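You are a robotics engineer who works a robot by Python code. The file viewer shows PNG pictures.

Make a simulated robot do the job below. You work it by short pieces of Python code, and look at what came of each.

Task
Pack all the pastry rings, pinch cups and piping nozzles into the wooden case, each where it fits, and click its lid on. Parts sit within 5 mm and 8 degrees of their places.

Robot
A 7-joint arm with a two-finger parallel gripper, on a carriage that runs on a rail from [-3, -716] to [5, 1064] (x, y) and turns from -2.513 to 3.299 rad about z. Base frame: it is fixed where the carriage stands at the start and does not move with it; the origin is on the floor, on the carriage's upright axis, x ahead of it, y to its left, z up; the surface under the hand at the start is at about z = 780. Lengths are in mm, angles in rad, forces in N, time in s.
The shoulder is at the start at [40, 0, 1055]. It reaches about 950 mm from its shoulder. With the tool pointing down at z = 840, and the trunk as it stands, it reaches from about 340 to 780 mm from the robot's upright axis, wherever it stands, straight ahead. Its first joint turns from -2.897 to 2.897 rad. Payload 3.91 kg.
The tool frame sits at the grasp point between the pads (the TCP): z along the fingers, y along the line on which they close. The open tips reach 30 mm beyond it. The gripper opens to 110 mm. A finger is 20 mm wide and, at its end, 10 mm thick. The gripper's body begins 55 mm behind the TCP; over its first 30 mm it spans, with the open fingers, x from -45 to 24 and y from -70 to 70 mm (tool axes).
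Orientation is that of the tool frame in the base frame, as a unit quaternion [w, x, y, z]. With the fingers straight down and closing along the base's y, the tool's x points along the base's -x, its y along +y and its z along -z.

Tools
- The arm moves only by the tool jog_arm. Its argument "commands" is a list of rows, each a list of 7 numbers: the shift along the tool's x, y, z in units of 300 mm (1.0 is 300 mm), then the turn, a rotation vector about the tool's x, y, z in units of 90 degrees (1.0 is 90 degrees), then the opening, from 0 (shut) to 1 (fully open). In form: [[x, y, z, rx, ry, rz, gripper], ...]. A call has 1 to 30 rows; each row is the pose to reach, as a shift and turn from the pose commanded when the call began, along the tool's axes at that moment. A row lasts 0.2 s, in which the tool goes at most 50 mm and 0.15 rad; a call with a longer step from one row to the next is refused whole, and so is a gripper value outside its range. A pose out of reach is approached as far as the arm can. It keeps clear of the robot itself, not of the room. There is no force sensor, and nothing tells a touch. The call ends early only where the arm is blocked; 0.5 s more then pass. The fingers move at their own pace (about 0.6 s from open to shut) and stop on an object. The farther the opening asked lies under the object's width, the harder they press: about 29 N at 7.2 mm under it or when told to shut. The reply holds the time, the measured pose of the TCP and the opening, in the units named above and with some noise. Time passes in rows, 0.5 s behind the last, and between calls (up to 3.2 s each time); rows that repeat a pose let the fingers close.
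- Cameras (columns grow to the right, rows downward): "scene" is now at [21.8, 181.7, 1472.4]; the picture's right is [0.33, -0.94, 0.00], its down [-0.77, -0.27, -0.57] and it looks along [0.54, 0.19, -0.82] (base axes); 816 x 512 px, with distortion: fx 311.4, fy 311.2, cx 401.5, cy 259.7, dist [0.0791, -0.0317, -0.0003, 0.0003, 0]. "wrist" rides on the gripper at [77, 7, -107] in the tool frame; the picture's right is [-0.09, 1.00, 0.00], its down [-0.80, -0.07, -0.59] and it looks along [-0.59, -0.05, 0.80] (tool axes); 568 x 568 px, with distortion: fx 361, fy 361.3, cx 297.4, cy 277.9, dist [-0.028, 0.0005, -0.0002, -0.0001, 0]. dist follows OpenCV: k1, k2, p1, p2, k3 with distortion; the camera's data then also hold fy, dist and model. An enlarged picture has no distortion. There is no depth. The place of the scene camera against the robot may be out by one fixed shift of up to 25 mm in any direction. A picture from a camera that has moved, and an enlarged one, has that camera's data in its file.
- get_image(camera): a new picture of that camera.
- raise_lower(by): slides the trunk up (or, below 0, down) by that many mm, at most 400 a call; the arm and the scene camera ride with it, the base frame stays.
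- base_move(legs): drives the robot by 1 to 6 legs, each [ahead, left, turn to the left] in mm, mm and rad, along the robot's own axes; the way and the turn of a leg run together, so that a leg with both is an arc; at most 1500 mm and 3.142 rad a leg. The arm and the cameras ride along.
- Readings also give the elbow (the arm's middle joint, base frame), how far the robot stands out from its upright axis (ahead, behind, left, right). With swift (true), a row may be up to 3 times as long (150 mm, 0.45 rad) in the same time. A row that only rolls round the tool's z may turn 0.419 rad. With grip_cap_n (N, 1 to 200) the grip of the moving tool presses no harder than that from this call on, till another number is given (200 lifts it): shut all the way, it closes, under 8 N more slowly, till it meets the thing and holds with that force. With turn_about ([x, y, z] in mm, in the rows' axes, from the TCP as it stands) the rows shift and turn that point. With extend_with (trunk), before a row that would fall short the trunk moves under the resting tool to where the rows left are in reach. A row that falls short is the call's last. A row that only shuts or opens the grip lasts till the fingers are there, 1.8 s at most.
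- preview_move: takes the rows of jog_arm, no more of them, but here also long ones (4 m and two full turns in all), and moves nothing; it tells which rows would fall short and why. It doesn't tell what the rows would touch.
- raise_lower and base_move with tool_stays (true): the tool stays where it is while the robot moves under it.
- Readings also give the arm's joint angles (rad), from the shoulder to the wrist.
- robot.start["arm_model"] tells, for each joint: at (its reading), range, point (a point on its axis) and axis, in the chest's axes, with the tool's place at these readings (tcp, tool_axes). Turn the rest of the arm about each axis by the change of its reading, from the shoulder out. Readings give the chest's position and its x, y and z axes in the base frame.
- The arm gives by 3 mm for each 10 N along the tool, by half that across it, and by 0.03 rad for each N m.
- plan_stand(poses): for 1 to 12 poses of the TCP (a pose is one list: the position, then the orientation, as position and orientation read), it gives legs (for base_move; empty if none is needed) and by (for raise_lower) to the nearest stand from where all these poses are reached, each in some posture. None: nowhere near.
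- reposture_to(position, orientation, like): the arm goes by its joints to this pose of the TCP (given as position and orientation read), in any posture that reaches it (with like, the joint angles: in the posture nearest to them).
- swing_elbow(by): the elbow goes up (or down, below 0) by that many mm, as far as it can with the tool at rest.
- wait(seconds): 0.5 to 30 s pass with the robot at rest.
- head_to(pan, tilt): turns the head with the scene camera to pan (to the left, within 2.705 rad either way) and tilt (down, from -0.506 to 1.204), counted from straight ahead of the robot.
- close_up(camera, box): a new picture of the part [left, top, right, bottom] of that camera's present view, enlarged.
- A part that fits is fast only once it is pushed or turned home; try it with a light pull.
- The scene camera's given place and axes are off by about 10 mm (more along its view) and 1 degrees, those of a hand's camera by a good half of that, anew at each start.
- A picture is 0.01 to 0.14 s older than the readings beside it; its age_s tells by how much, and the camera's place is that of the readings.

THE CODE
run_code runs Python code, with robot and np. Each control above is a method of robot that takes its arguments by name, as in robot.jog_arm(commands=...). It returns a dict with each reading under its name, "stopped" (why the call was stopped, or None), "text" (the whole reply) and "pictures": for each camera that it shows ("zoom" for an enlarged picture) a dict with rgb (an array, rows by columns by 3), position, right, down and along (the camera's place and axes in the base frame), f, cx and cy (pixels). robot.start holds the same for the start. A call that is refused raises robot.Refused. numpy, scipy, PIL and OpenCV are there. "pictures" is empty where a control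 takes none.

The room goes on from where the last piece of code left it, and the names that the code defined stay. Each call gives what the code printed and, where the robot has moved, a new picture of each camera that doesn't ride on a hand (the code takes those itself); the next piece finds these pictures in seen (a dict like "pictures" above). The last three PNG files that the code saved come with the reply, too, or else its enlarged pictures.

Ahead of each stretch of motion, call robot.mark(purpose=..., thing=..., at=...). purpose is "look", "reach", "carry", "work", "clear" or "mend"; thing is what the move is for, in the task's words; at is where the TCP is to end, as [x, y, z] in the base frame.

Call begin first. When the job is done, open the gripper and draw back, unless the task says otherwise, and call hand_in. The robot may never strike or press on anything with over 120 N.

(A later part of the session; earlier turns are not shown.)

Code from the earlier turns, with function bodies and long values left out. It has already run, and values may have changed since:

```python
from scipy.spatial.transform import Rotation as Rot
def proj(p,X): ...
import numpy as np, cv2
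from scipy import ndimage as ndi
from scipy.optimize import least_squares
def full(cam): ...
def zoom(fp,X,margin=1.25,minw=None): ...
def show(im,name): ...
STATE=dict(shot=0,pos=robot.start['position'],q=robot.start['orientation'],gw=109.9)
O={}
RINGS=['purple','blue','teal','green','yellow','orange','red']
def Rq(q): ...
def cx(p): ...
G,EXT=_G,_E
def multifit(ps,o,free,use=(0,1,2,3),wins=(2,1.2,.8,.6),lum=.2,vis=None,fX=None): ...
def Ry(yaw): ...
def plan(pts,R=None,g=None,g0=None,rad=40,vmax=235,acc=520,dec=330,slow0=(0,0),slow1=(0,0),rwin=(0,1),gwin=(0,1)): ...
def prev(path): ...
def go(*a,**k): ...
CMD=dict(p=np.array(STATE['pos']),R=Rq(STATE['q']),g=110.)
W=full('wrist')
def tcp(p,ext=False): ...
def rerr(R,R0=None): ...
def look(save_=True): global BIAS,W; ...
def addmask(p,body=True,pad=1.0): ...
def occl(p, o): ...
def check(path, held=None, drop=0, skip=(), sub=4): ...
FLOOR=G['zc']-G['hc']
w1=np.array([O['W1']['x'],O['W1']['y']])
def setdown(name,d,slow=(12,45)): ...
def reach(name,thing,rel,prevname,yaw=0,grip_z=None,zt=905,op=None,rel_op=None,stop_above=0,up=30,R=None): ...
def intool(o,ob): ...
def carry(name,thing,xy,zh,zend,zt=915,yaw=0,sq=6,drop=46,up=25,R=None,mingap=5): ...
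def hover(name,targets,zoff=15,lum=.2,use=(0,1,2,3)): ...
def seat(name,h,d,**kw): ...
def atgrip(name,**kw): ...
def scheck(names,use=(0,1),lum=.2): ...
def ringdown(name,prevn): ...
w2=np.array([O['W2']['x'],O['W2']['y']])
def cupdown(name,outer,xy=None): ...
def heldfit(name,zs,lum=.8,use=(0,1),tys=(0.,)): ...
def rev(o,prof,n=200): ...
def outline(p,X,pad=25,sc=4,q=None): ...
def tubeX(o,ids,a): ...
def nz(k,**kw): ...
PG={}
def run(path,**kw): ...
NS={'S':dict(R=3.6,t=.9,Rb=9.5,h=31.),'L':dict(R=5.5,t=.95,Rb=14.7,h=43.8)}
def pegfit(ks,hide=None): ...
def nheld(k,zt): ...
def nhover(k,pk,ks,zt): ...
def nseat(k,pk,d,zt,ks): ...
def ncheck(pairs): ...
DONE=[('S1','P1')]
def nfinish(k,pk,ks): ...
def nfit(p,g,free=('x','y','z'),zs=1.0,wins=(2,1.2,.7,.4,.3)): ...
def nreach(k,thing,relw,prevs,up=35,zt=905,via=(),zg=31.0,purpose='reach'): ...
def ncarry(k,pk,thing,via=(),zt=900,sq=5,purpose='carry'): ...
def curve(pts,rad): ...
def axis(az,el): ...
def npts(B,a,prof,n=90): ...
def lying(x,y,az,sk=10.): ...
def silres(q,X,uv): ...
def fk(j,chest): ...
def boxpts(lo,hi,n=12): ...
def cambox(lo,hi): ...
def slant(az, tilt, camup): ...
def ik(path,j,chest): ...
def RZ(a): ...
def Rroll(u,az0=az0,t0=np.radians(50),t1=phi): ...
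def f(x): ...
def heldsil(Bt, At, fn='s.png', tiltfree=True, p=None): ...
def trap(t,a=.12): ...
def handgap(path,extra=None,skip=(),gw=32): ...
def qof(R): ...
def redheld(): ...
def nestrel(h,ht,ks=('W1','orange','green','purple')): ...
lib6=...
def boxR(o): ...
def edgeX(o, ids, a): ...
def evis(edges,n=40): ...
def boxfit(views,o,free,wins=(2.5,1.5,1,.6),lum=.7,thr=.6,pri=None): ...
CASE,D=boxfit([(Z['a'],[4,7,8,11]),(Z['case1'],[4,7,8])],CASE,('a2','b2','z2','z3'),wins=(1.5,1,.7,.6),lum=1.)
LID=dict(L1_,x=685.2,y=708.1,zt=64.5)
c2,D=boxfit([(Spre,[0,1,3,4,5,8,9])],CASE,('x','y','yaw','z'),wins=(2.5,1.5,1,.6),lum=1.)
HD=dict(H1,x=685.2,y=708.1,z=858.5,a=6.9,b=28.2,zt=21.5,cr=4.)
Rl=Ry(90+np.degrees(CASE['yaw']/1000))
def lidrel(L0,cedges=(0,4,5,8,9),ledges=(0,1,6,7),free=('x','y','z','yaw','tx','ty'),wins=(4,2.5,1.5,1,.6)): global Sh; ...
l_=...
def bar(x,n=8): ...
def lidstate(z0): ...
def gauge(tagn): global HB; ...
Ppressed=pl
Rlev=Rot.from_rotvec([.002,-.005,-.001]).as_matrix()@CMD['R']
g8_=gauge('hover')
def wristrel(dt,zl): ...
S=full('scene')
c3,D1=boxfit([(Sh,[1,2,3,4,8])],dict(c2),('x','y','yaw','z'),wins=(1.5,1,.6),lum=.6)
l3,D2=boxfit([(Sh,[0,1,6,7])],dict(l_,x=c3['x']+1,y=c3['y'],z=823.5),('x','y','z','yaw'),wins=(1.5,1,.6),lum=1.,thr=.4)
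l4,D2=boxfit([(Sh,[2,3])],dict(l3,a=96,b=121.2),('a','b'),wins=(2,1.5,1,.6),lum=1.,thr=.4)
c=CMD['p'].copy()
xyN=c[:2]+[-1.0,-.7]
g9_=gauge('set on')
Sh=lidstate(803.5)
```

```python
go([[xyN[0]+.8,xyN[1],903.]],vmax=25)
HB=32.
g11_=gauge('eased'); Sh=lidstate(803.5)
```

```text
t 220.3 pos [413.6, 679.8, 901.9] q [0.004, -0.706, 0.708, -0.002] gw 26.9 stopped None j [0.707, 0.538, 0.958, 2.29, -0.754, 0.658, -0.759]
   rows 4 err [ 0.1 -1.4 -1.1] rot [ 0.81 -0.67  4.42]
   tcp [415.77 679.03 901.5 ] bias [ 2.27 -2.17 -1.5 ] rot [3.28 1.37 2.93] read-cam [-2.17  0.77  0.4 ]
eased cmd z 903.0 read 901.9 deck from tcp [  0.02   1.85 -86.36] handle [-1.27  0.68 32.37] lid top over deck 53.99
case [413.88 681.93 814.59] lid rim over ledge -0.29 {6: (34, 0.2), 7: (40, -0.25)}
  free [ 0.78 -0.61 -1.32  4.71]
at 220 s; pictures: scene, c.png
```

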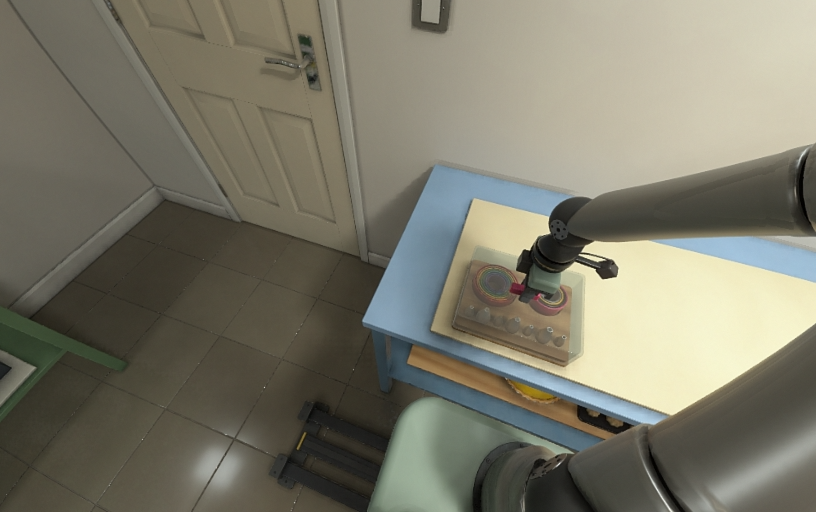

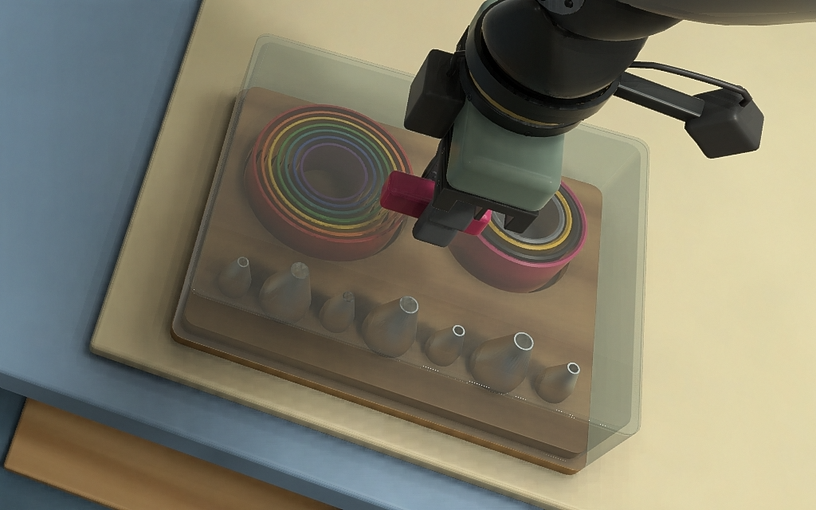

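```python
c=CMD['p'].copy()
run([(c+[-.5,0,0],CMD['R'],27.),(c+[-.5,0,0],CMD['R'],0.)],grip_cap_n=15)
g12_=gauge('gripped')
go([CMD['p']+[0,0,1.2]],vmax=15)
g13_=gauge('pull 1.2')
```

```text
t 221.2 pos [413.2, 680.0, 902.1] q [0.002, -0.706, 0.708, -0.002] gw 17.7 stopped None j [0.709, 0.538, 0.958, 2.29, -0.75, 0.66, -0.763]
   rows 2 err [ 0.2 -1.2 -0.9] rot [-2.01  2.17  4.41]
   tcp [415.36 679.21 901.77] bias [ 2.36 -1.99 -1.23] rot [3.05 3.27 2.94] read-cam [-2.16  0.79  0.33]
gripped cmd z 903.0 read 902.1 deck from tcp [  0.31   1.8  -86.58] handle [-1.22  0.33 32.6 ] lid top over deck 53.98
t 221.6 pos [413.3, 680.0, 902.1] q [0.002, -0.706, 0.708, -0.002] gw 17.7 stopped None j [0.709, 0.538, 0.96, 2.29, -0.75, 0.66, -0.763]
   rows 1 err [ 0.3 -1.2 -2.1] rot [-2.01  2.17  4.41]
   tcp [415.01 678.87 901.59] bias [ 2.01 -2.33 -2.61] rot [0.78 3.26 3.64] read-cam [-1.71  1.13  0.51]
pull 1.2 cmd z 904.2 read 902.1 deck from tcp [  0.37   1.69 -86.43] handle [-1.26  0.32 32.66] lid top over deck 53.77
at 222 s; pictures: scene, 639_zoom.png, 640_zoom.png, 641_zoom.png
```

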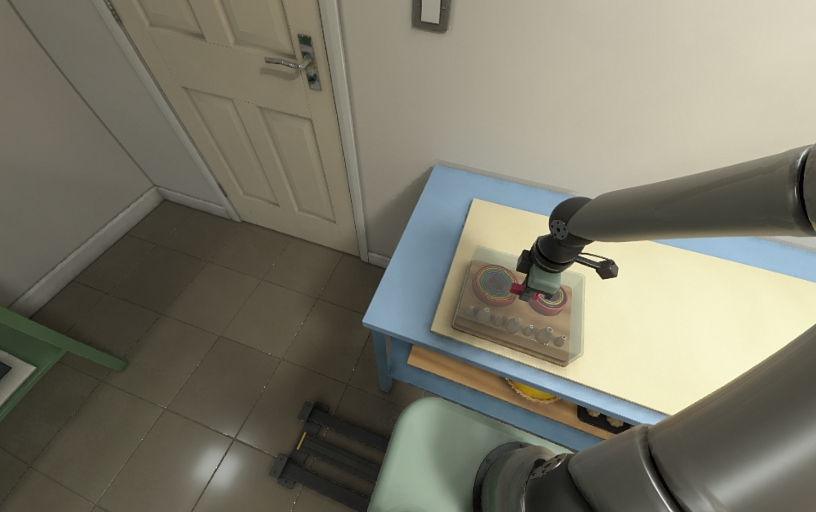

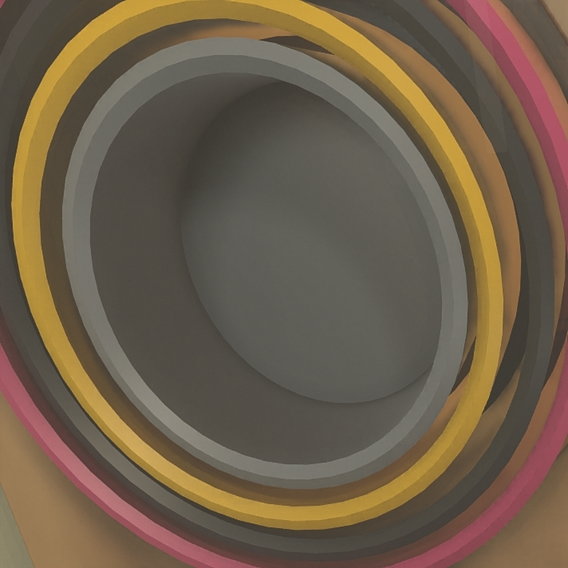

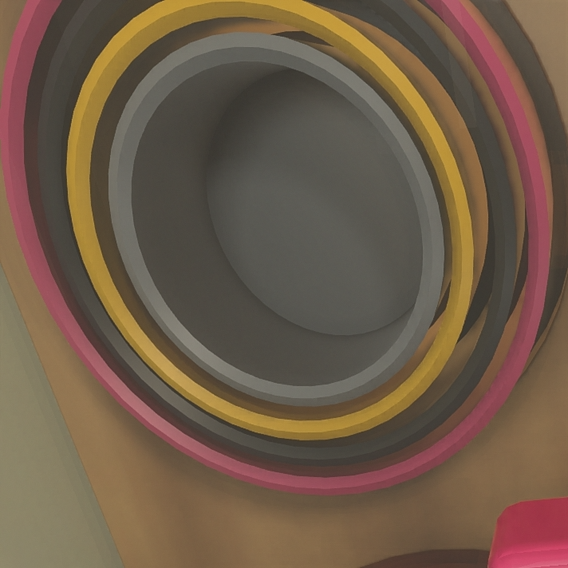

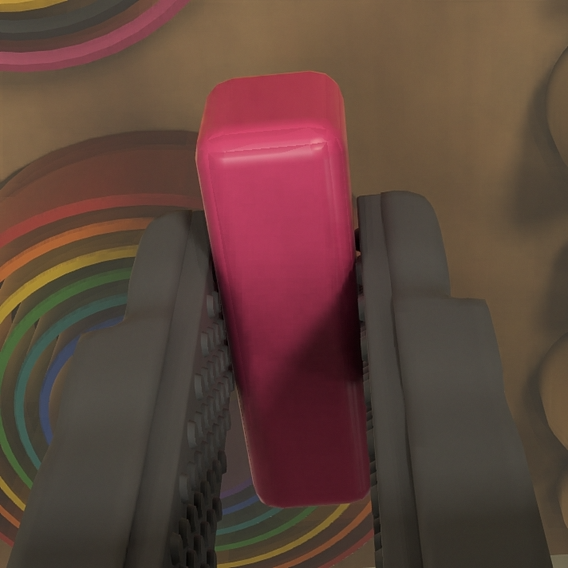

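```python
go([CMD['p']+[0,0,1.0]],vmax=15)
g14_=gauge('pull 2.2'); print('if free',round(CMD['p'][2]-846.6-(g14_[1][2]-30.06),2))
```

```text
t 221.9 pos [413.3, 680.0, 902.1] q [0.002, -0.706, 0.708, -0.002] gw 17.7 stopped None j [0.709, 0.536, 0.96, 2.29, -0.75, 0.66, -0.763]
   rows 1 err [ 0.3 -1.2 -3.1] rot [-2.01  2.17  4.41]
   tcp [414.99 678.87 901.59] bias [ 1.99 -2.33 -3.61] rot [0.79 3.47 3.66] read-cam [-1.69  1.13  0.51]
pull 2.2 cmd z 905.2 read 902.1 deck from tcp [  0.37   1.69 -86.43] handle [-1.27  0.32 32.68] lid top over deck 53.75
if free 55.98
at 222 s; pictures: scene, 647_zoom.png, 648_zoom.png, 649_zoom.png
```

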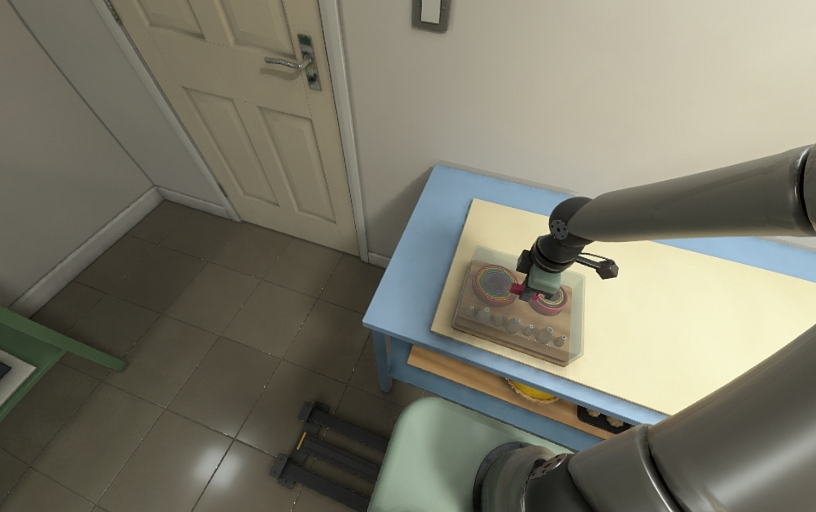

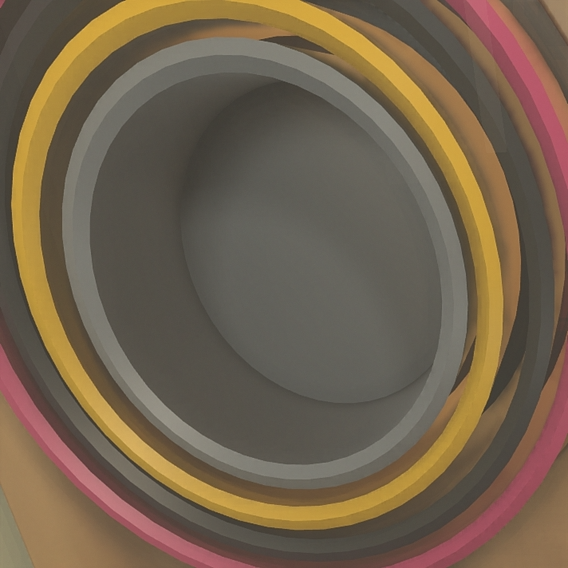

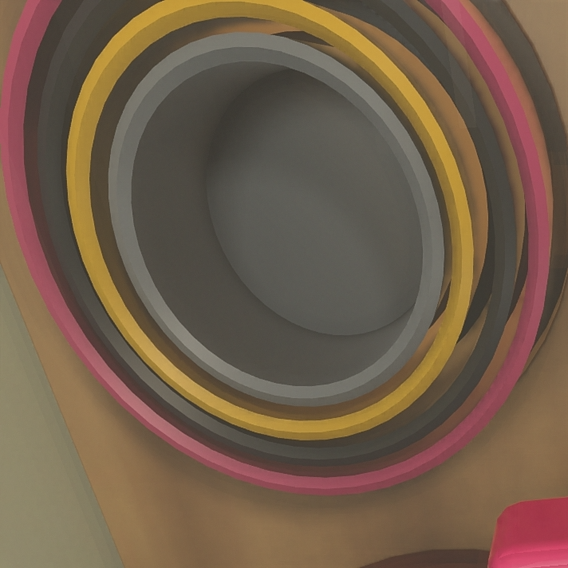

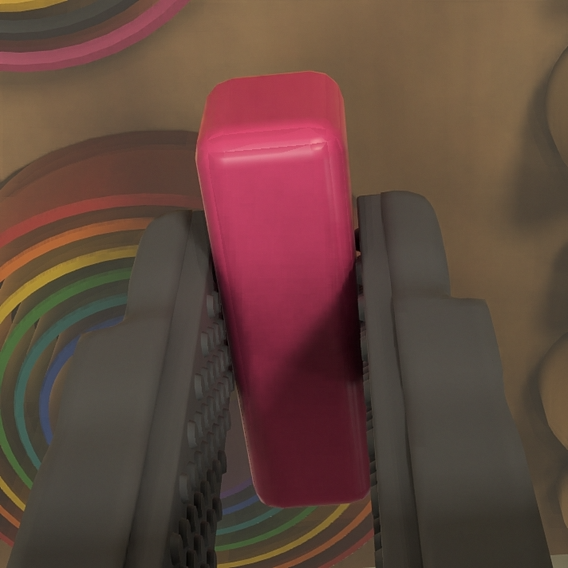

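```python
c=CMD['p'].copy(); tg=c+[0,-90,160]
robot.mark(purpose='clear',thing='lid of the wooden case',at=[float(v) for v in tg])
CMD['g']=17.7
path=plan([c+[0,0,70],tg],g0=36,g=110,rad=[(35,60)],gwin=(25,-10),slow0=(10,70))
run(path,grip_cap_n=200); look()
S=full('scene'); Sf=zoom(S,np.array([[x,y,z] for x in(308,519) for y in(551,812) for z in(794,890)],float),1.06); show(Sf['rgb'],'c.png')
c3,D1=boxfit([(Sf,[2,3,4,8])],dict(c2),('x','y'),wins=(1.5,1,.6),lum=.6); print('case moved',np.array([c3['x']-c2['x'],c3['y']-c2['y']]))
l3,D2=boxfit([(Sf,[6,7])],dict(LID,x=c3['x'],y=c3['y'],z=803.,yaw=c3['yaw']),('z',),wins=(3,1.5,1,.6),lum=1.,thr=.4); print('rim over ledge',round(l3['z']-c3['z']-c3['z2'],2))
EXT[('scene',Sf['shot'])]=np.r_[[CASE[k]-c3[k] for k in 'xyz'],0,0,0]
for k in RINGS+['pink','black','ycup','gcup']:
    w_=w1 if k in RINGS else w2; o=dict(O[k],all=True,x=w_[0],y=w_[1]+.3,z=FLOOR+32.2 if k in RINGS else FLOOR+{'pink':42.1,'black':43,'ycup':44.3,'gcup':45.2}[k])
    o,D=multifit([Sf],o,('x','y'),use=(0,1),wins=(.9,.7,.5),lum=1.); print(k,np.array([o['x']-w_[0],o['y']-w_[1]]),round(float(D[0]['frac']),2))
for k,pk in DONE:
    g=dict(x=PG[pk]['x']-.5,y=PG[pk]['y']+.3,z=G['zc']+NS[k[0]]['h']+(1.6 if k[0]=='S' else .65),all=True,**NS[k[0]])
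    o,D=multifit([Sf],g,('x','y'),use=(0,1),wins=(.9,.6,.5),lum=1.); print(k,np.array([o['x']-PG[pk]['x'],o['y']-PG[pk]['y']]),round(float(D[0]['frac']),2))
```

```text
t 224.3 pos [414.0, 591.4, 1065.8] q [0.003, -0.707, 0.707, -0.002] gw 110.0 stopped None j [1.491, 0.276, 1.529, 2.121, -0.325, 1.025, -1.367]
   rows 9 err [1.  0.2 0.6] rot [-0.61  0.75  7.24]
   tcp [ 414.79  590.21 1063.95] bias [ 1.79 -0.99 -1.25] rot [ 1.07 -1.24  4.95] read-cam [-0.79  1.19  1.85]
case moved [0.2  0.18]
rim over ledge 1.27
purple [-0.5   0.25] 1.0
blue [ 0.06 -0.06] 1.0
teal [0.11 0.29] 0.99
green [-0.36  0.09] 0.97
yellow [-0.16  0.76] 0.91
orange [-0.39  0.27] 0.9
red [0.08 0.6 ] 0.82
pink [0.1  0.14] 0.85
black [-0.65  0.12] 0.59
ycup [0.71 0.41] 0.92
gcup [-0.31  0.08] 0.97
S1 [-0.76  0.2 ] 0.94
L1 [-0.18  0.39] 0.98
S2 [-0.58  0.01] 0.95
L2 [-0.41  0.77] 0.83
S3 [-0.26  0.11] 0.96
L3 [-0.57  0.08] 0.97
S4 [-0.5   0.09] 0.88
at 224 s; pictures: scene, w.png, c.png
```

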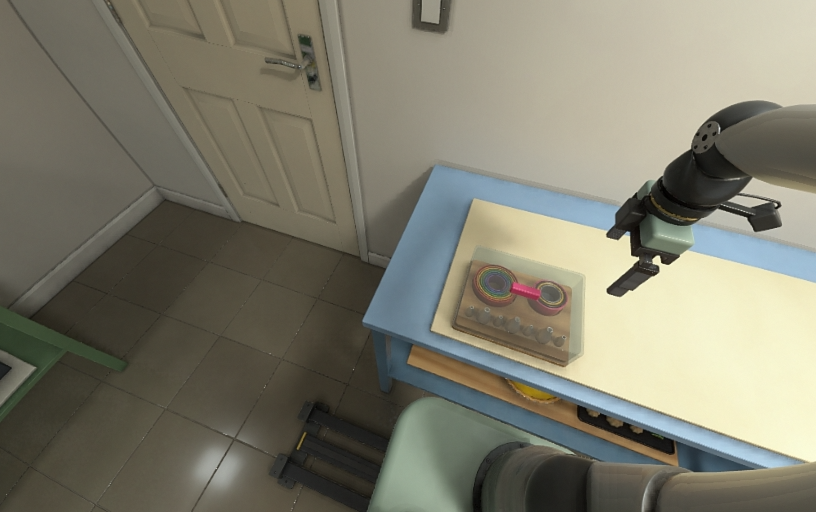

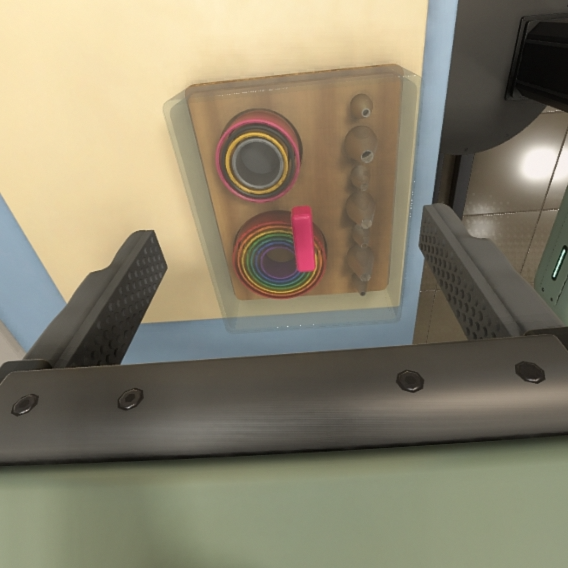

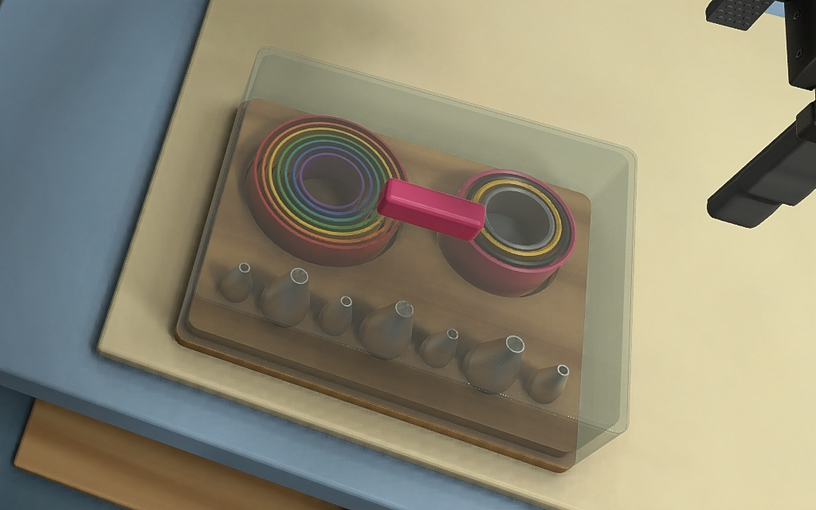

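```python
import inspect
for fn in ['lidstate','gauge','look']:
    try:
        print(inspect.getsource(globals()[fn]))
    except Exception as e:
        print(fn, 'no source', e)
print(CASE, xyN)
r = robot.get_image(camera='scene')
print(r['text'][:1500])
from PIL import Image
Image.fromarray(r['pictures']['scene']['rgb']).save('s_final.png')
w = robot.get_image(camera='wrist')
Image.fromarray(w['pictures']['wrist']['rgb']).save('w_final.png')
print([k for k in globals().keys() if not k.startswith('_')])
```

```text
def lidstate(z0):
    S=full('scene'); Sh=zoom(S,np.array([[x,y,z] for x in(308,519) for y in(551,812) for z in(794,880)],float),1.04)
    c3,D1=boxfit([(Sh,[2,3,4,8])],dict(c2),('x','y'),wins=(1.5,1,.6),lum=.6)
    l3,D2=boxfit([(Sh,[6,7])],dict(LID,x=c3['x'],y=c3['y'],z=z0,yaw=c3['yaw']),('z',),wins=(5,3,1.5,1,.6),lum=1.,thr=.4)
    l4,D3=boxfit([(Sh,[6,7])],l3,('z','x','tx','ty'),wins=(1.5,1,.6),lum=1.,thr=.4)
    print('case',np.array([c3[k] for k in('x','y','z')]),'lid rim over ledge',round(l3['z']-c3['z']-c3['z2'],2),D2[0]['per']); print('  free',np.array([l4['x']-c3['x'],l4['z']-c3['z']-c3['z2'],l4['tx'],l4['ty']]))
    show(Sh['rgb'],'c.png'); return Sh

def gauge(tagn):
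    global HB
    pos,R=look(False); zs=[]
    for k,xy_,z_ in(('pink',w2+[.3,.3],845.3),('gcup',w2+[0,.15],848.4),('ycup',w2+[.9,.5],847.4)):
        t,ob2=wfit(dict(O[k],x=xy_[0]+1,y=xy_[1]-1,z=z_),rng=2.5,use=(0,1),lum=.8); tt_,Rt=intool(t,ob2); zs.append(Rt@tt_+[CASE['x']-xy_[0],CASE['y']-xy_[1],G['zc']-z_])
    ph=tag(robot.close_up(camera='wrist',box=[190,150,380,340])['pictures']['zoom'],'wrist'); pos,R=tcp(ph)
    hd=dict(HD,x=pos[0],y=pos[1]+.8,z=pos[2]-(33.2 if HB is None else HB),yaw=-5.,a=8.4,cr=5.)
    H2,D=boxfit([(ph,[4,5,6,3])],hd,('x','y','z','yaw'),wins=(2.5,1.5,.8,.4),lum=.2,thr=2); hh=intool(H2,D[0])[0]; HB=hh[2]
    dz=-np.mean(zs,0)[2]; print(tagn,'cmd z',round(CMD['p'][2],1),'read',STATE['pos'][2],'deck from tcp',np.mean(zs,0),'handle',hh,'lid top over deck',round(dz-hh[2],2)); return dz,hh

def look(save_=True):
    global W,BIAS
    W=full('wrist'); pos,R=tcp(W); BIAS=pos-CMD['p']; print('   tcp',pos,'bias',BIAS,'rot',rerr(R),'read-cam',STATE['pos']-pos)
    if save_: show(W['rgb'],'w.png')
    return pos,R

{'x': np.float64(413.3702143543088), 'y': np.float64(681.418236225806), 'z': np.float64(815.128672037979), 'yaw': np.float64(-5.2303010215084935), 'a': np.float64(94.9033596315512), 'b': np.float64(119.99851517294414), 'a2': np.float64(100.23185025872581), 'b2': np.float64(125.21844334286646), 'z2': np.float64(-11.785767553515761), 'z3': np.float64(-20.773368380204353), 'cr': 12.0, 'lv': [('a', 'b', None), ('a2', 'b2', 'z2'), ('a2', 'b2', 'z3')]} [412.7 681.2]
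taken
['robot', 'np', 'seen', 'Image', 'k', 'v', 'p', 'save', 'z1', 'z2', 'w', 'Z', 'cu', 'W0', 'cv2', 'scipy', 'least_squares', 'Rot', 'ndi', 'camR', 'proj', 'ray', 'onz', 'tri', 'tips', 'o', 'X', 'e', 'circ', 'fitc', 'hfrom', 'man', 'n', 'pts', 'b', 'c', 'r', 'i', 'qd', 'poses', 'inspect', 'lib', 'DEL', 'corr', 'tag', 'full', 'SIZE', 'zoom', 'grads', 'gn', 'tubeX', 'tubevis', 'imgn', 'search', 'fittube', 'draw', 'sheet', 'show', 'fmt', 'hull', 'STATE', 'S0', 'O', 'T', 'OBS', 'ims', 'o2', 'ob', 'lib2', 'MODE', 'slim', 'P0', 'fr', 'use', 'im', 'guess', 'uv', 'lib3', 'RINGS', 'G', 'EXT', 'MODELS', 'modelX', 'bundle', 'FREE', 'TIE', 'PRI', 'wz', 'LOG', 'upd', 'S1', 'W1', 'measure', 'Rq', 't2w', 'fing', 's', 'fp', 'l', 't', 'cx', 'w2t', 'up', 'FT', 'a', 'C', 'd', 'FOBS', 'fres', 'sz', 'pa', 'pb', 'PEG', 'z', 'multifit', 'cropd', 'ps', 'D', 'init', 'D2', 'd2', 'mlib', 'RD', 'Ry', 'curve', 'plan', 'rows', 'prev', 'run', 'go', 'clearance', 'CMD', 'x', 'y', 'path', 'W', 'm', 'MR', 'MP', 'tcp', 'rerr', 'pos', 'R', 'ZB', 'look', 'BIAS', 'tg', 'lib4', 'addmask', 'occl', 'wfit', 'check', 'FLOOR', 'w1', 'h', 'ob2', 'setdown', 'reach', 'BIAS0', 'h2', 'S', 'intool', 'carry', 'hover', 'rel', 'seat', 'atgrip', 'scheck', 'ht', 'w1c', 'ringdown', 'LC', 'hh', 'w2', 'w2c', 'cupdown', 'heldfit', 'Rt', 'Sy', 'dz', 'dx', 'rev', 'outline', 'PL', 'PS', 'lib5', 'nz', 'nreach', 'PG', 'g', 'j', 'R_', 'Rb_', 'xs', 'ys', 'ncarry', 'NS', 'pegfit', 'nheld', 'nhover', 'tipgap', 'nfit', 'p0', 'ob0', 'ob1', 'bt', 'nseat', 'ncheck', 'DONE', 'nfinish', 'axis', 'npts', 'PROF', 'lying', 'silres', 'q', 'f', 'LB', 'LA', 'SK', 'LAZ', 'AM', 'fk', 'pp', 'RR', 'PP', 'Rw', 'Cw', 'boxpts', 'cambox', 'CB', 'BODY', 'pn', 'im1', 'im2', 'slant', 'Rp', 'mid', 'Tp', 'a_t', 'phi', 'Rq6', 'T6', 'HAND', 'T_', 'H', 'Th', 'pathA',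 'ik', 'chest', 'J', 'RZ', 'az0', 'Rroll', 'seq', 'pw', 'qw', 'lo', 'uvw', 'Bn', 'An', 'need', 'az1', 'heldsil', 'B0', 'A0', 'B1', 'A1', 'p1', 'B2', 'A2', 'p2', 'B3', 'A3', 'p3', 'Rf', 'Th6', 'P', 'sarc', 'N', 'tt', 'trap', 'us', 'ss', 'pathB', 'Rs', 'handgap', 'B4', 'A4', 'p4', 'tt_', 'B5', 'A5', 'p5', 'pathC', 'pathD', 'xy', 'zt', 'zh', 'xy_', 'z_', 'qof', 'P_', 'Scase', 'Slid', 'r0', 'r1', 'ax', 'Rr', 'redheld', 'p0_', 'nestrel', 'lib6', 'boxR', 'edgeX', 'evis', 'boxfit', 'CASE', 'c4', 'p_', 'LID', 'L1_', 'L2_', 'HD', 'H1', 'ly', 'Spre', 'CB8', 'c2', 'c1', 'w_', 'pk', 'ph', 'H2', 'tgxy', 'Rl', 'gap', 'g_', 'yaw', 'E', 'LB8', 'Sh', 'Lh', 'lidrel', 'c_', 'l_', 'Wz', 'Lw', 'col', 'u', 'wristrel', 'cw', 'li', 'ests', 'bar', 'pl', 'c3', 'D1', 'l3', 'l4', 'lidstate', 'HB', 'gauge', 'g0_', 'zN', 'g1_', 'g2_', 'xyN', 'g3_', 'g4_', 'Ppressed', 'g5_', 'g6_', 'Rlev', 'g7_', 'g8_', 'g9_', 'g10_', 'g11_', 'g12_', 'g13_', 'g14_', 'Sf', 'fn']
at 224 s; pictures: s_final.png, w_final.png
```

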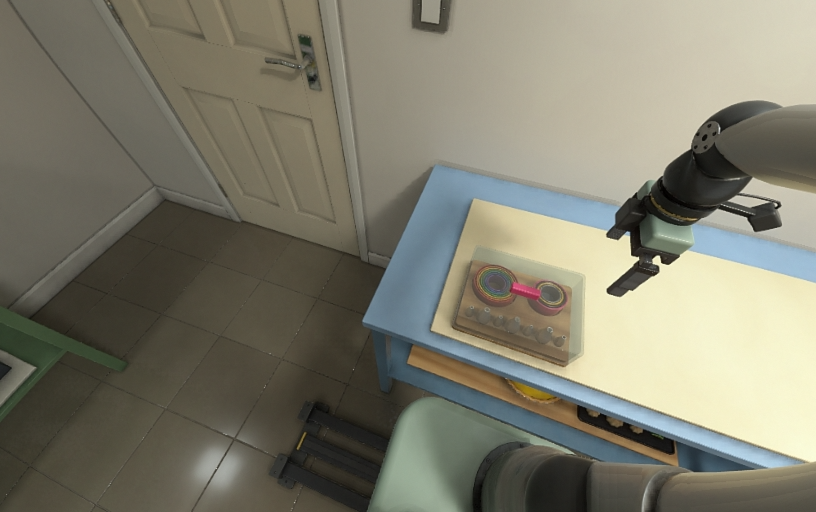

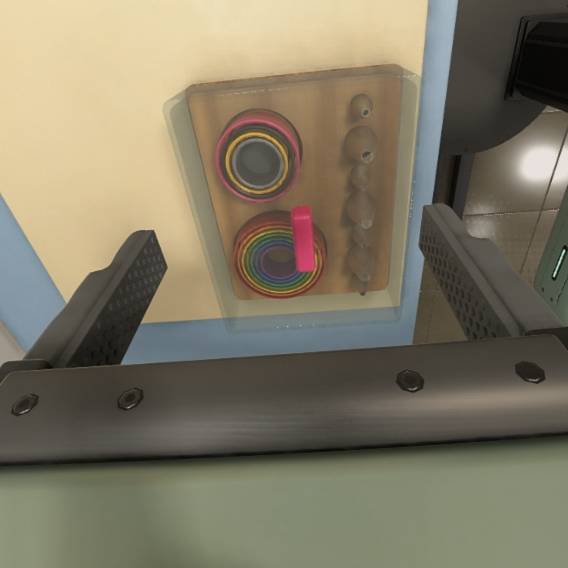

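```python
for i_ in range(3):
    Sh_=lidstate(803.5)
print(LID); print(HD); print(c2)
zz=robot.close_up(camera='wrist',box=[150,45,440,335])['pictures']['zoom']
Image.fromarray(zz['rgb']).save('wz.png')
zz2=robot.close_up(camera='scene',box=[445,300,590,391])['pictures']['zoom']
Image.fromarray(zz2['rgb']).save('sz.png')
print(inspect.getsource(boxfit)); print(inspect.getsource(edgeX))
```

```text
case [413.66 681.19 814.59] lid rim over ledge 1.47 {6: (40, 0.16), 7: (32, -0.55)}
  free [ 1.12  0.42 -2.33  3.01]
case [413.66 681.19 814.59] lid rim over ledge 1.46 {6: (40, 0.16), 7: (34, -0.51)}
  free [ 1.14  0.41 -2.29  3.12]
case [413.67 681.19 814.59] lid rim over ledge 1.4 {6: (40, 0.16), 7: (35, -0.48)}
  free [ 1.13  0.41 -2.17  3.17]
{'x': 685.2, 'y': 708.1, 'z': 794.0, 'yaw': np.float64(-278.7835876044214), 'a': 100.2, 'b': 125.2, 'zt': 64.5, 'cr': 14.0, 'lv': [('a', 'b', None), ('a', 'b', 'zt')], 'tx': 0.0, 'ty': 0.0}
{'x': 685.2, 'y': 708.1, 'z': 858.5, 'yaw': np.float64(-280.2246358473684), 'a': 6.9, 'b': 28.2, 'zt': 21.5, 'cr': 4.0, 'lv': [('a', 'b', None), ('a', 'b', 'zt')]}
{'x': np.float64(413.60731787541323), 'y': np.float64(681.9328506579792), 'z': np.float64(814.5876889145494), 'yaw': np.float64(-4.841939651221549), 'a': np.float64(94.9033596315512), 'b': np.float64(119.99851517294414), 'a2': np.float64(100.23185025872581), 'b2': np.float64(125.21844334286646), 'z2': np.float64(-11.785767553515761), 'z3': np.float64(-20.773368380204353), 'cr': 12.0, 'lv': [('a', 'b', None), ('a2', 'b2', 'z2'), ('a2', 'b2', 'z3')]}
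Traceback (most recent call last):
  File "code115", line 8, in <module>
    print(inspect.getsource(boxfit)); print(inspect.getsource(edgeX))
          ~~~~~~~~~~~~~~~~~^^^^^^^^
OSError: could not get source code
at 224 s; pictures: c.png, wz.png, sz.png
```

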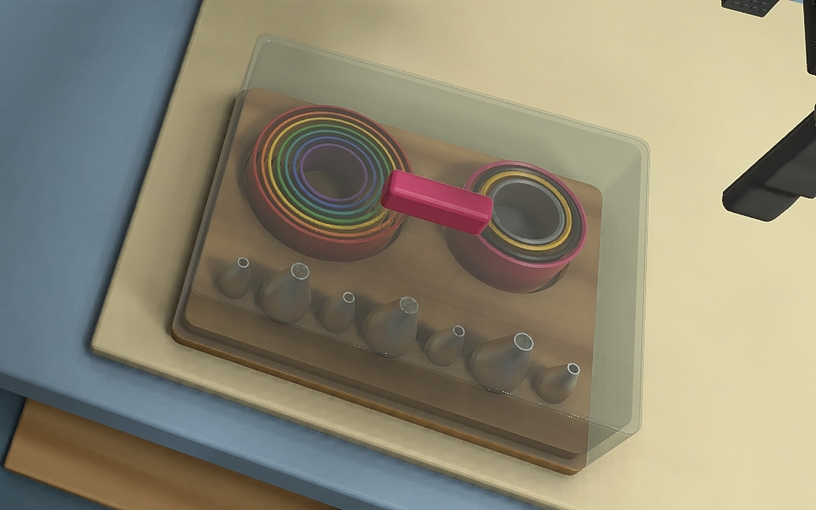

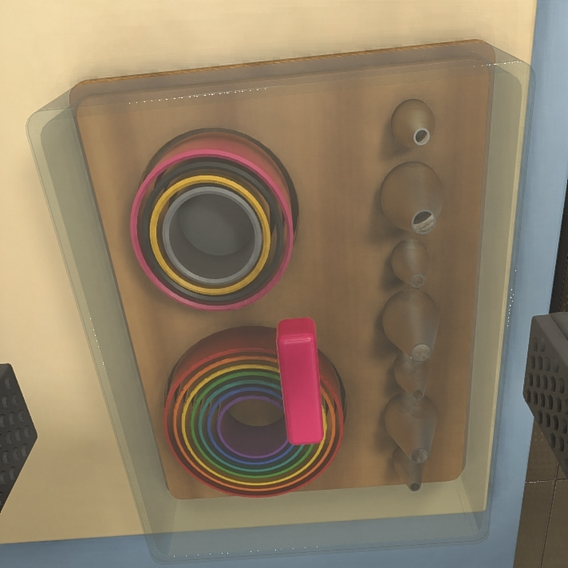

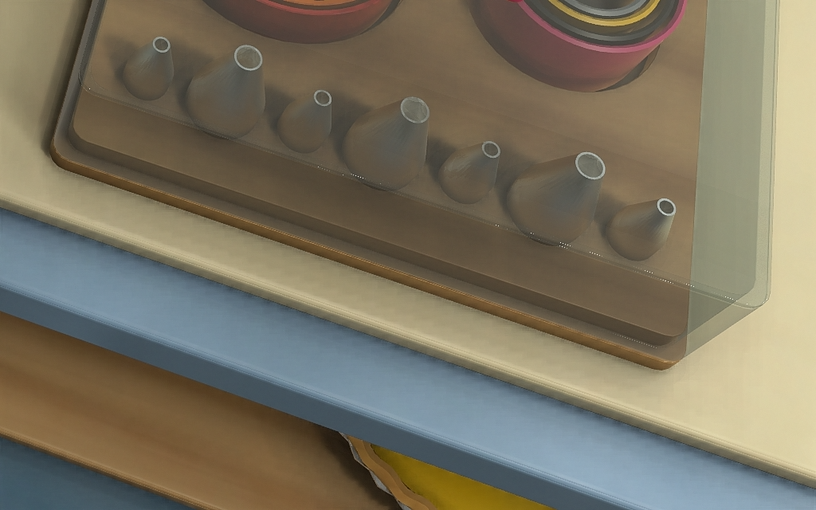

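```python
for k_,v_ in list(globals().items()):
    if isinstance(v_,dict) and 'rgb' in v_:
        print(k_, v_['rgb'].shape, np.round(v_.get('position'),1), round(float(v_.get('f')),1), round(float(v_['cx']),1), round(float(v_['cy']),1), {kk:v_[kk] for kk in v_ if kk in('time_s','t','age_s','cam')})
print(type(Ppressed))
for k_ in range(15):
    print(k_, globals().get('g%d_'%k_))
import os,glob
print([(f_,round(os.path.getmtime(f_))) for f_ in sorted(glob.glob('*.png'),key=os.path.getmtime)][-15:])
print(lib6[:5000] if isinstance(lib6,str) else lib6)
```

```text
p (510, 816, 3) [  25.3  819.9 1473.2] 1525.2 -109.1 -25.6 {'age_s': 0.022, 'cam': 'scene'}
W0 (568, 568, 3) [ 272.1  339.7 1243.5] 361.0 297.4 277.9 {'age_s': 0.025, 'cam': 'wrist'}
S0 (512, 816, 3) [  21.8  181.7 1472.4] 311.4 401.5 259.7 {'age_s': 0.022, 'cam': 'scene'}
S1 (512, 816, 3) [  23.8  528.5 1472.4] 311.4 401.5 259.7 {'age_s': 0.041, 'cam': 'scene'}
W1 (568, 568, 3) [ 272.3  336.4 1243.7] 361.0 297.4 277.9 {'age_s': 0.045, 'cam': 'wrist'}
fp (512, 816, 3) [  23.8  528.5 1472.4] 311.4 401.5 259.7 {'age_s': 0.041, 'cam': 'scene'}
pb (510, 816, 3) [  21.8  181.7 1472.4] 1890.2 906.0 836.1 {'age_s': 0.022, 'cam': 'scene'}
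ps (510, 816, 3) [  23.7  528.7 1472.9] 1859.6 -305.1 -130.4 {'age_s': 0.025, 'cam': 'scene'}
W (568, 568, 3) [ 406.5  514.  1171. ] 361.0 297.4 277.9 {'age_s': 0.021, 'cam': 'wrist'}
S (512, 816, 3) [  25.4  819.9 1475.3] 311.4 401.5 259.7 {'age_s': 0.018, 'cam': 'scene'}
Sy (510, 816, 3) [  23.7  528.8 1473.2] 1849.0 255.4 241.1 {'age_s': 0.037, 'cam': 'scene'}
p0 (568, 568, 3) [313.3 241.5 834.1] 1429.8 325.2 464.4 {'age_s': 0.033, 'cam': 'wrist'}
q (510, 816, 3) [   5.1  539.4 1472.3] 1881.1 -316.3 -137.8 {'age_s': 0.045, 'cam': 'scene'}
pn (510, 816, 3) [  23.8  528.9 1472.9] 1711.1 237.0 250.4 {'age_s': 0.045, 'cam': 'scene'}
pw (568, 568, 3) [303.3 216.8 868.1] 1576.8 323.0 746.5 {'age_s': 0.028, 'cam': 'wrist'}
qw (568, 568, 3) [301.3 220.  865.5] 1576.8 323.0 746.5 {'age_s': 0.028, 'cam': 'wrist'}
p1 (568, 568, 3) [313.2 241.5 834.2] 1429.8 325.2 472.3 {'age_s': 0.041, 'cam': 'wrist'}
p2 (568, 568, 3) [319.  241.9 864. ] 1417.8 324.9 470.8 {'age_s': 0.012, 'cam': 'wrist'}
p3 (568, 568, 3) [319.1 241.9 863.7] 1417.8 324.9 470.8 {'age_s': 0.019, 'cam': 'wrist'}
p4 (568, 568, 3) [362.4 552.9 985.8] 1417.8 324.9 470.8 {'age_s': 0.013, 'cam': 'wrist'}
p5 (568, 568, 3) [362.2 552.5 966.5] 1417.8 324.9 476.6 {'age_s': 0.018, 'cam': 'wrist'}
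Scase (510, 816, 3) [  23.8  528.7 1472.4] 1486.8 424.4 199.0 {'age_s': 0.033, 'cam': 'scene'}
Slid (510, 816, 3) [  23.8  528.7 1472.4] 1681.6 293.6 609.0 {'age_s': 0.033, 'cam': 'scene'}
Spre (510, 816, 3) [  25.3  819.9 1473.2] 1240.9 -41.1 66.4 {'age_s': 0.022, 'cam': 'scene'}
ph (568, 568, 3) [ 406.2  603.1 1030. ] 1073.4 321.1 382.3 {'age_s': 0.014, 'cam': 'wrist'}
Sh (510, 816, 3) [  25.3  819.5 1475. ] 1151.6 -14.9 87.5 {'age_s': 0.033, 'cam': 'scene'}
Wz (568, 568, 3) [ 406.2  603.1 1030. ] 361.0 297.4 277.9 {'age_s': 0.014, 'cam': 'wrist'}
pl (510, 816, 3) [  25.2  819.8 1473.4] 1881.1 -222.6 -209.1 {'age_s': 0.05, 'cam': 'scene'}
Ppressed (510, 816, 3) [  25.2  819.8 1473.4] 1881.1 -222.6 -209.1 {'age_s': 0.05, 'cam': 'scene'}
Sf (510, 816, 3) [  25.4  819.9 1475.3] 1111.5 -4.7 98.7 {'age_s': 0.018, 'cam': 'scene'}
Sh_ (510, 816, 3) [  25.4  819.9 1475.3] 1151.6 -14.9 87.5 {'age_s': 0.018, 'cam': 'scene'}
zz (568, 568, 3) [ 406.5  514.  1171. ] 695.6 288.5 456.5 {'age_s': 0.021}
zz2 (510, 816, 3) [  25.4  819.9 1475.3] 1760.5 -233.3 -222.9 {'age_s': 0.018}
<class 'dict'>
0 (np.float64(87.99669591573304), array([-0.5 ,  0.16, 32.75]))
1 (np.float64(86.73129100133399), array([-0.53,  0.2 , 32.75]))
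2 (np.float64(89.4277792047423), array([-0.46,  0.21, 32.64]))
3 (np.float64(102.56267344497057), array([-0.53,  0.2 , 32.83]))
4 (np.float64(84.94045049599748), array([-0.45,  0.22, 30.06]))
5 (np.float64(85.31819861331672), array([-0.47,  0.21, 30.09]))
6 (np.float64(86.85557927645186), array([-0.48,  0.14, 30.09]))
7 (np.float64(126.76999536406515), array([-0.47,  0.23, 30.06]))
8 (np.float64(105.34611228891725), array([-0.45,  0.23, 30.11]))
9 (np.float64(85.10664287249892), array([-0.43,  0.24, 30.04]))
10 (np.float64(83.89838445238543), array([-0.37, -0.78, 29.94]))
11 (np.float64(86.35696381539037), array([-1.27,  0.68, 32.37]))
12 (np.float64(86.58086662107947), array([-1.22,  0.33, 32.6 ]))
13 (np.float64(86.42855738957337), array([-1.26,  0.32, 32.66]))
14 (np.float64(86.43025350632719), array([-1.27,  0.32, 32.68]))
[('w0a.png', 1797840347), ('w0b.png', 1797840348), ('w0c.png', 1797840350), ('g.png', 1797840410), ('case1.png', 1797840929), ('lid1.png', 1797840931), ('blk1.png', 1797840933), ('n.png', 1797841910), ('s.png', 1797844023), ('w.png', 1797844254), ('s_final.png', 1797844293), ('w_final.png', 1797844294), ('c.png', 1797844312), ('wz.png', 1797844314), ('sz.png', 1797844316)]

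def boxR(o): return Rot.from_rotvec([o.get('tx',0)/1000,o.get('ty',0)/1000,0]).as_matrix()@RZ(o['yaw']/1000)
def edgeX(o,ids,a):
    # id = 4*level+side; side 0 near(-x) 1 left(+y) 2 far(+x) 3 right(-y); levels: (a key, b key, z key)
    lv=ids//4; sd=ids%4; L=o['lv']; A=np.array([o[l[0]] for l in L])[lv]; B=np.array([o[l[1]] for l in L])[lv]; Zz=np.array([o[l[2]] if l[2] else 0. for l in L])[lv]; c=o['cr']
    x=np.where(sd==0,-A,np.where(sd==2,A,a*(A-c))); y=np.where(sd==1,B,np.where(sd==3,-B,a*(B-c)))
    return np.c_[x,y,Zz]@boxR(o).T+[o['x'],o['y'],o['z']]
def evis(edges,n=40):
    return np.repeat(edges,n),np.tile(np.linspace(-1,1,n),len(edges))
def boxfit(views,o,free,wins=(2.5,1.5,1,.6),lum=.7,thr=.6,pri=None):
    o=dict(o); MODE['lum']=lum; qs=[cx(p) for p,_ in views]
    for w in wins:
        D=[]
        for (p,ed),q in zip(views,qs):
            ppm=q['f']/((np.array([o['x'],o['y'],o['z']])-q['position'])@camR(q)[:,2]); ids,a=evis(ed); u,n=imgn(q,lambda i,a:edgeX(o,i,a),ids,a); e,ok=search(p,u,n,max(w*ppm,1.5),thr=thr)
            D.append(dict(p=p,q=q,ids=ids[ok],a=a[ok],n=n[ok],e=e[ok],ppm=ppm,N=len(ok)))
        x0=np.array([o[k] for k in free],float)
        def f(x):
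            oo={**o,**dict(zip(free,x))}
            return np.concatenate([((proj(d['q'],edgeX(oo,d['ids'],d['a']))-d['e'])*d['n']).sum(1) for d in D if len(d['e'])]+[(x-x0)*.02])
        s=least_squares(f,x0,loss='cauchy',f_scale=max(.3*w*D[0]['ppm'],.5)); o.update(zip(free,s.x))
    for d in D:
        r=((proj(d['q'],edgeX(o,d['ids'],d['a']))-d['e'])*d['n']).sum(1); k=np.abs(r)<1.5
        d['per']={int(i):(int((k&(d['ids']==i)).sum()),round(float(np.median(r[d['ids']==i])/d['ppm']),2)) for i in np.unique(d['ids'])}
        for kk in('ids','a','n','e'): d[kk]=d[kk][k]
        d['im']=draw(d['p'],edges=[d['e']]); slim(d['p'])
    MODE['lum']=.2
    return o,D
at 224 s; pictures: none, as the robot has not moved
```

```python
for nm in ['Sh','Ppressed','Sf']:
    Image.fromarray(globals()[nm]['rgb']).save('cmp_%s.png'%nm)
for nm in ['Sh','Sh_','Sf']:
    P_=globals()[nm]
    c3_,D1_=boxfit([(P_,[2,3,4,8])],dict(c2),('x','y'),wins=(1.5,1,.6),lum=.6)
    print(nm,'case',np.round([c3_['x'],c3_['y']],2),D1_[0]['per'])
    for ed in ([5],[6],[7],[4],[0]):
        try:
            l_,D_=boxfit([(P_,ed)],dict(LID,x=c3_['x'],y=c3_['y'],z=803.5,yaw=c3_['yaw']),('z',),wins=(3,1.5,1,.6),lum=1.,thr=.4)
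            print('   edge',ed,round(l_['z']-c3_['z']-c3_['z2'],2),D_[0]['per'])
        except Exception as e_: print('   edge',ed,e_)
```

```text
Sh case [413.88 681.93] {2: (23, 0.02), 3: (40, -0.02), 4: (40, -0.12), 8: (40, 0.08)}
   edge [5] -58.02 {5: (40, -0.01)}
   edge [6] 0.16 {6: (34, -0.0)}
   edge [7] -0.77 {7: (40, -0.01)}
   edge [4] 1.16 {4: (40, -0.01)}
   edge [0] -0.51 {0: (40, 0.0)}
Sh_ case [413.67 681.19] {2: (34, 0.05), 3: (40, 0.01), 4: (40, -0.06), 8: (40, 0.01)}
   edge [5] -64.02 {5: (40, 0.0)}
   edge [6] 1.69 {6: (40, -0.01)}
   edge [7] 0.39 {7: (40, 0.01)}
   edge [4] 2.32 {4: (39, 0.02)}
   edge [0] -0.69 {0: (40, -0.02)}
Sf case [413.65 681.19] {2: (34, 0.14), 3: (40, -0.01), 4: (40, -0.13), 8: (40, 0.01)}
   edge [5] -63.13 {5: (40, -0.03)}
   edge [6] 1.69 {6: (40, 0.0)}
   edge [7] 0.27 {7: (40, 0.01)}
   edge [4] 2.31 {4: (38, -0.02)}
   edge [0] -0.83 {0: (40, -0.01)}
at 224 s; pictures: cmp_Sh.png, cmp_Ppressed.png, cmp_Sf.png
```

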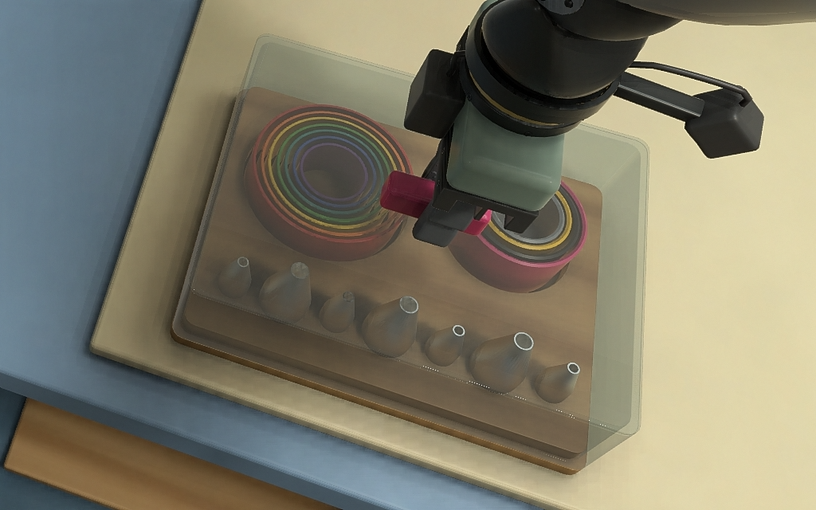

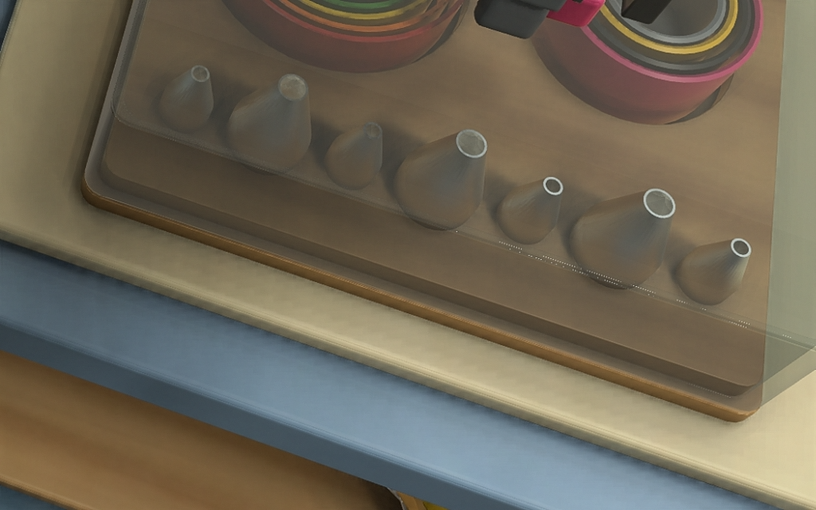

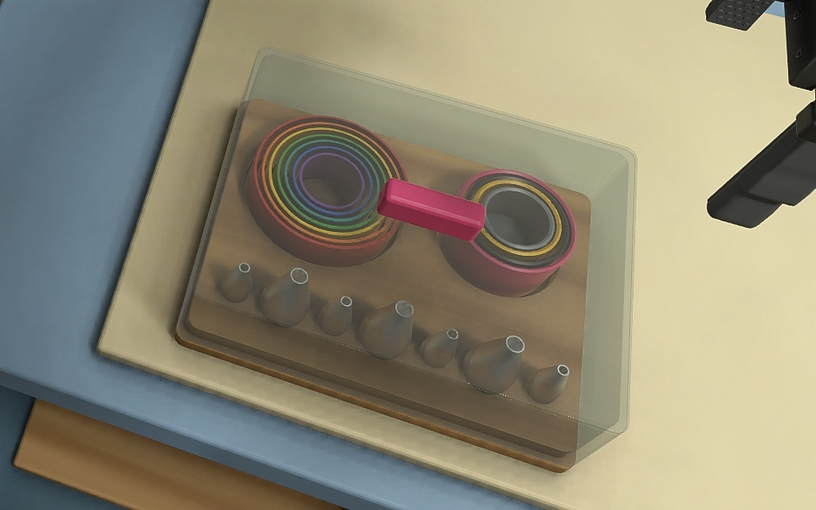

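```python
def gray(P): return cv2.GaussianBlur(P['rgb'].astype(np.float32).mean(2),(0,0),.8)
def shift(A,B,box,hp=3):
    l,t,r,b=box
    f=lambda I:I-cv2.GaussianBlur(I,(0,0),hp)
    A=f(A);B=f(B); yy,xx=np.mgrid[t:b,l:r].astype(float); a=A[t:b,l:r]
    def res(p): return (ndi.map_coordinates(B,[yy+p[1],xx+p[0]],order=3)*p[2]-a).ravel()
    s=least_squares(res,[0.1,0.1,1],loss='soft_l1',f_scale=1.,x_scale=[1,1,1],diff_step=None)
    return np.round(s.x,2)
A_,B_=gray(Sh),gray(Sh_)
for nm,box in dict(rings=(260,110,375,225),cups=(555,190,595,275),noz_r=(510,328,585,380),noz_l=(228,252,315,285),case_nl=(165,322,200,352),case_nr=(555,455,592,480),board=(82,330,115,365),case_fr=(585,178,608,205),
    lid_fl=(248,28,285,55),lid_fr=(625,128,656,160),lid_nr=(622,410,646,440),handle=(378,166,412,212)).items():
    print(nm,shift(A_,B_,box))
# expected px shift for 1 mm of lid in x,y,z
c_=np.array([413.67,681.19,867.5]); 
for nm,pt in dict(lid_fl=(96,121,0),lid_fr=(96,-121,0),lid_nr=(-96,-121,0),handle=(0,28,21)).items():
    X_=c_+np.array(pt,float); q_=cx(Sh_) if callable(cx) else Sh_
    u0=proj(q_,X_[None])[0]; print(nm,np.round(u0),[np.round(proj(q_,(X_+e_)[None])[0]-u0,2) for e_ in np.eye(3)])
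```

```text
rings [0.03 0.53 0.62]
cups [-0.08  0.51  1.01]
noz_r [0.01 0.49 1.2 ]
noz_l [0.03 0.39 0.39]
case_nl [0.13 0.32 0.57]
case_nr [-0.06  0.31  0.98]
board [0.39 0.22 0.77]
case_fr [-0.15  0.43  0.98]
lid_fl [ 0.15 -0.51  0.93]
lid_fr [ 0.62 -0.61  1.  ]
lid_nr [ 0.7  -0.42  1.03]
handle [-0.17 -0.22  0.39]
lid_fl [263.  37.] [array([ 0.31, -1.12]), array([-1.48, -0.42]), array([ 0.32, -0.91])]
lid_fr [642. 144.] [array([ 0.04, -1.27]), array([-1.66, -0.47]), array([ 0.77, -0.84])]
lid_nr [633. 429.] [array([ 0.06, -1.73]), array([-1.94, -0.63]), array([ 0.89, -0.61])]
handle [392. 181.] [array([ 0.24, -1.38]), array([-1.7 , -0.51]), array([ 0.52, -0.85])]
at 224 s; pictures: none, as the robot has not moved
```

```python
tg=np.array([412.9,681.2,903.])
robot.mark(purpose='mend',thing='lid of the wooden case',at=[float(v) for v in tg])
go([[tg[0],tg[1],975.],tg],g=34,rad=[(70,35)],gwin=(0,.7),slow1=(15,50))
HB=31.8
h0_=gauge('at handle'); Sh0=lidstate(803.5)
```

```text
t 226.3 pos [413.1, 682.4, 901.9] q [0.0, 0.707, -0.707, 0.002] gw 34.1 stopped None j [0.682, 0.522, 0.932, 2.292, -0.728, 0.649, -0.778]
   rows 8 err [ 0.2  1.2 -1.1] rot [-4.84  5.01  7.23]
   tcp [413.34 679.97 900.52] bias [ 0.44 -1.23 -2.48] rot [-1.31  5.02  6.04] read-cam [-0.24  2.43  1.38]
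at handle cmd z 903.0 read 901.9 deck from tcp [  1.19   0.79 -86.81] handle [-0.33 -0.37 31.61] lid top over deck 55.2
case [413.76 682.12 814.59] lid rim over ledge 0.63 {6: (33, 0.36), 7: (39, -0.17)}
  free [ 1.02  0.35 -3.1   2.84]
at 226 s; pictures: scene, c.png
```

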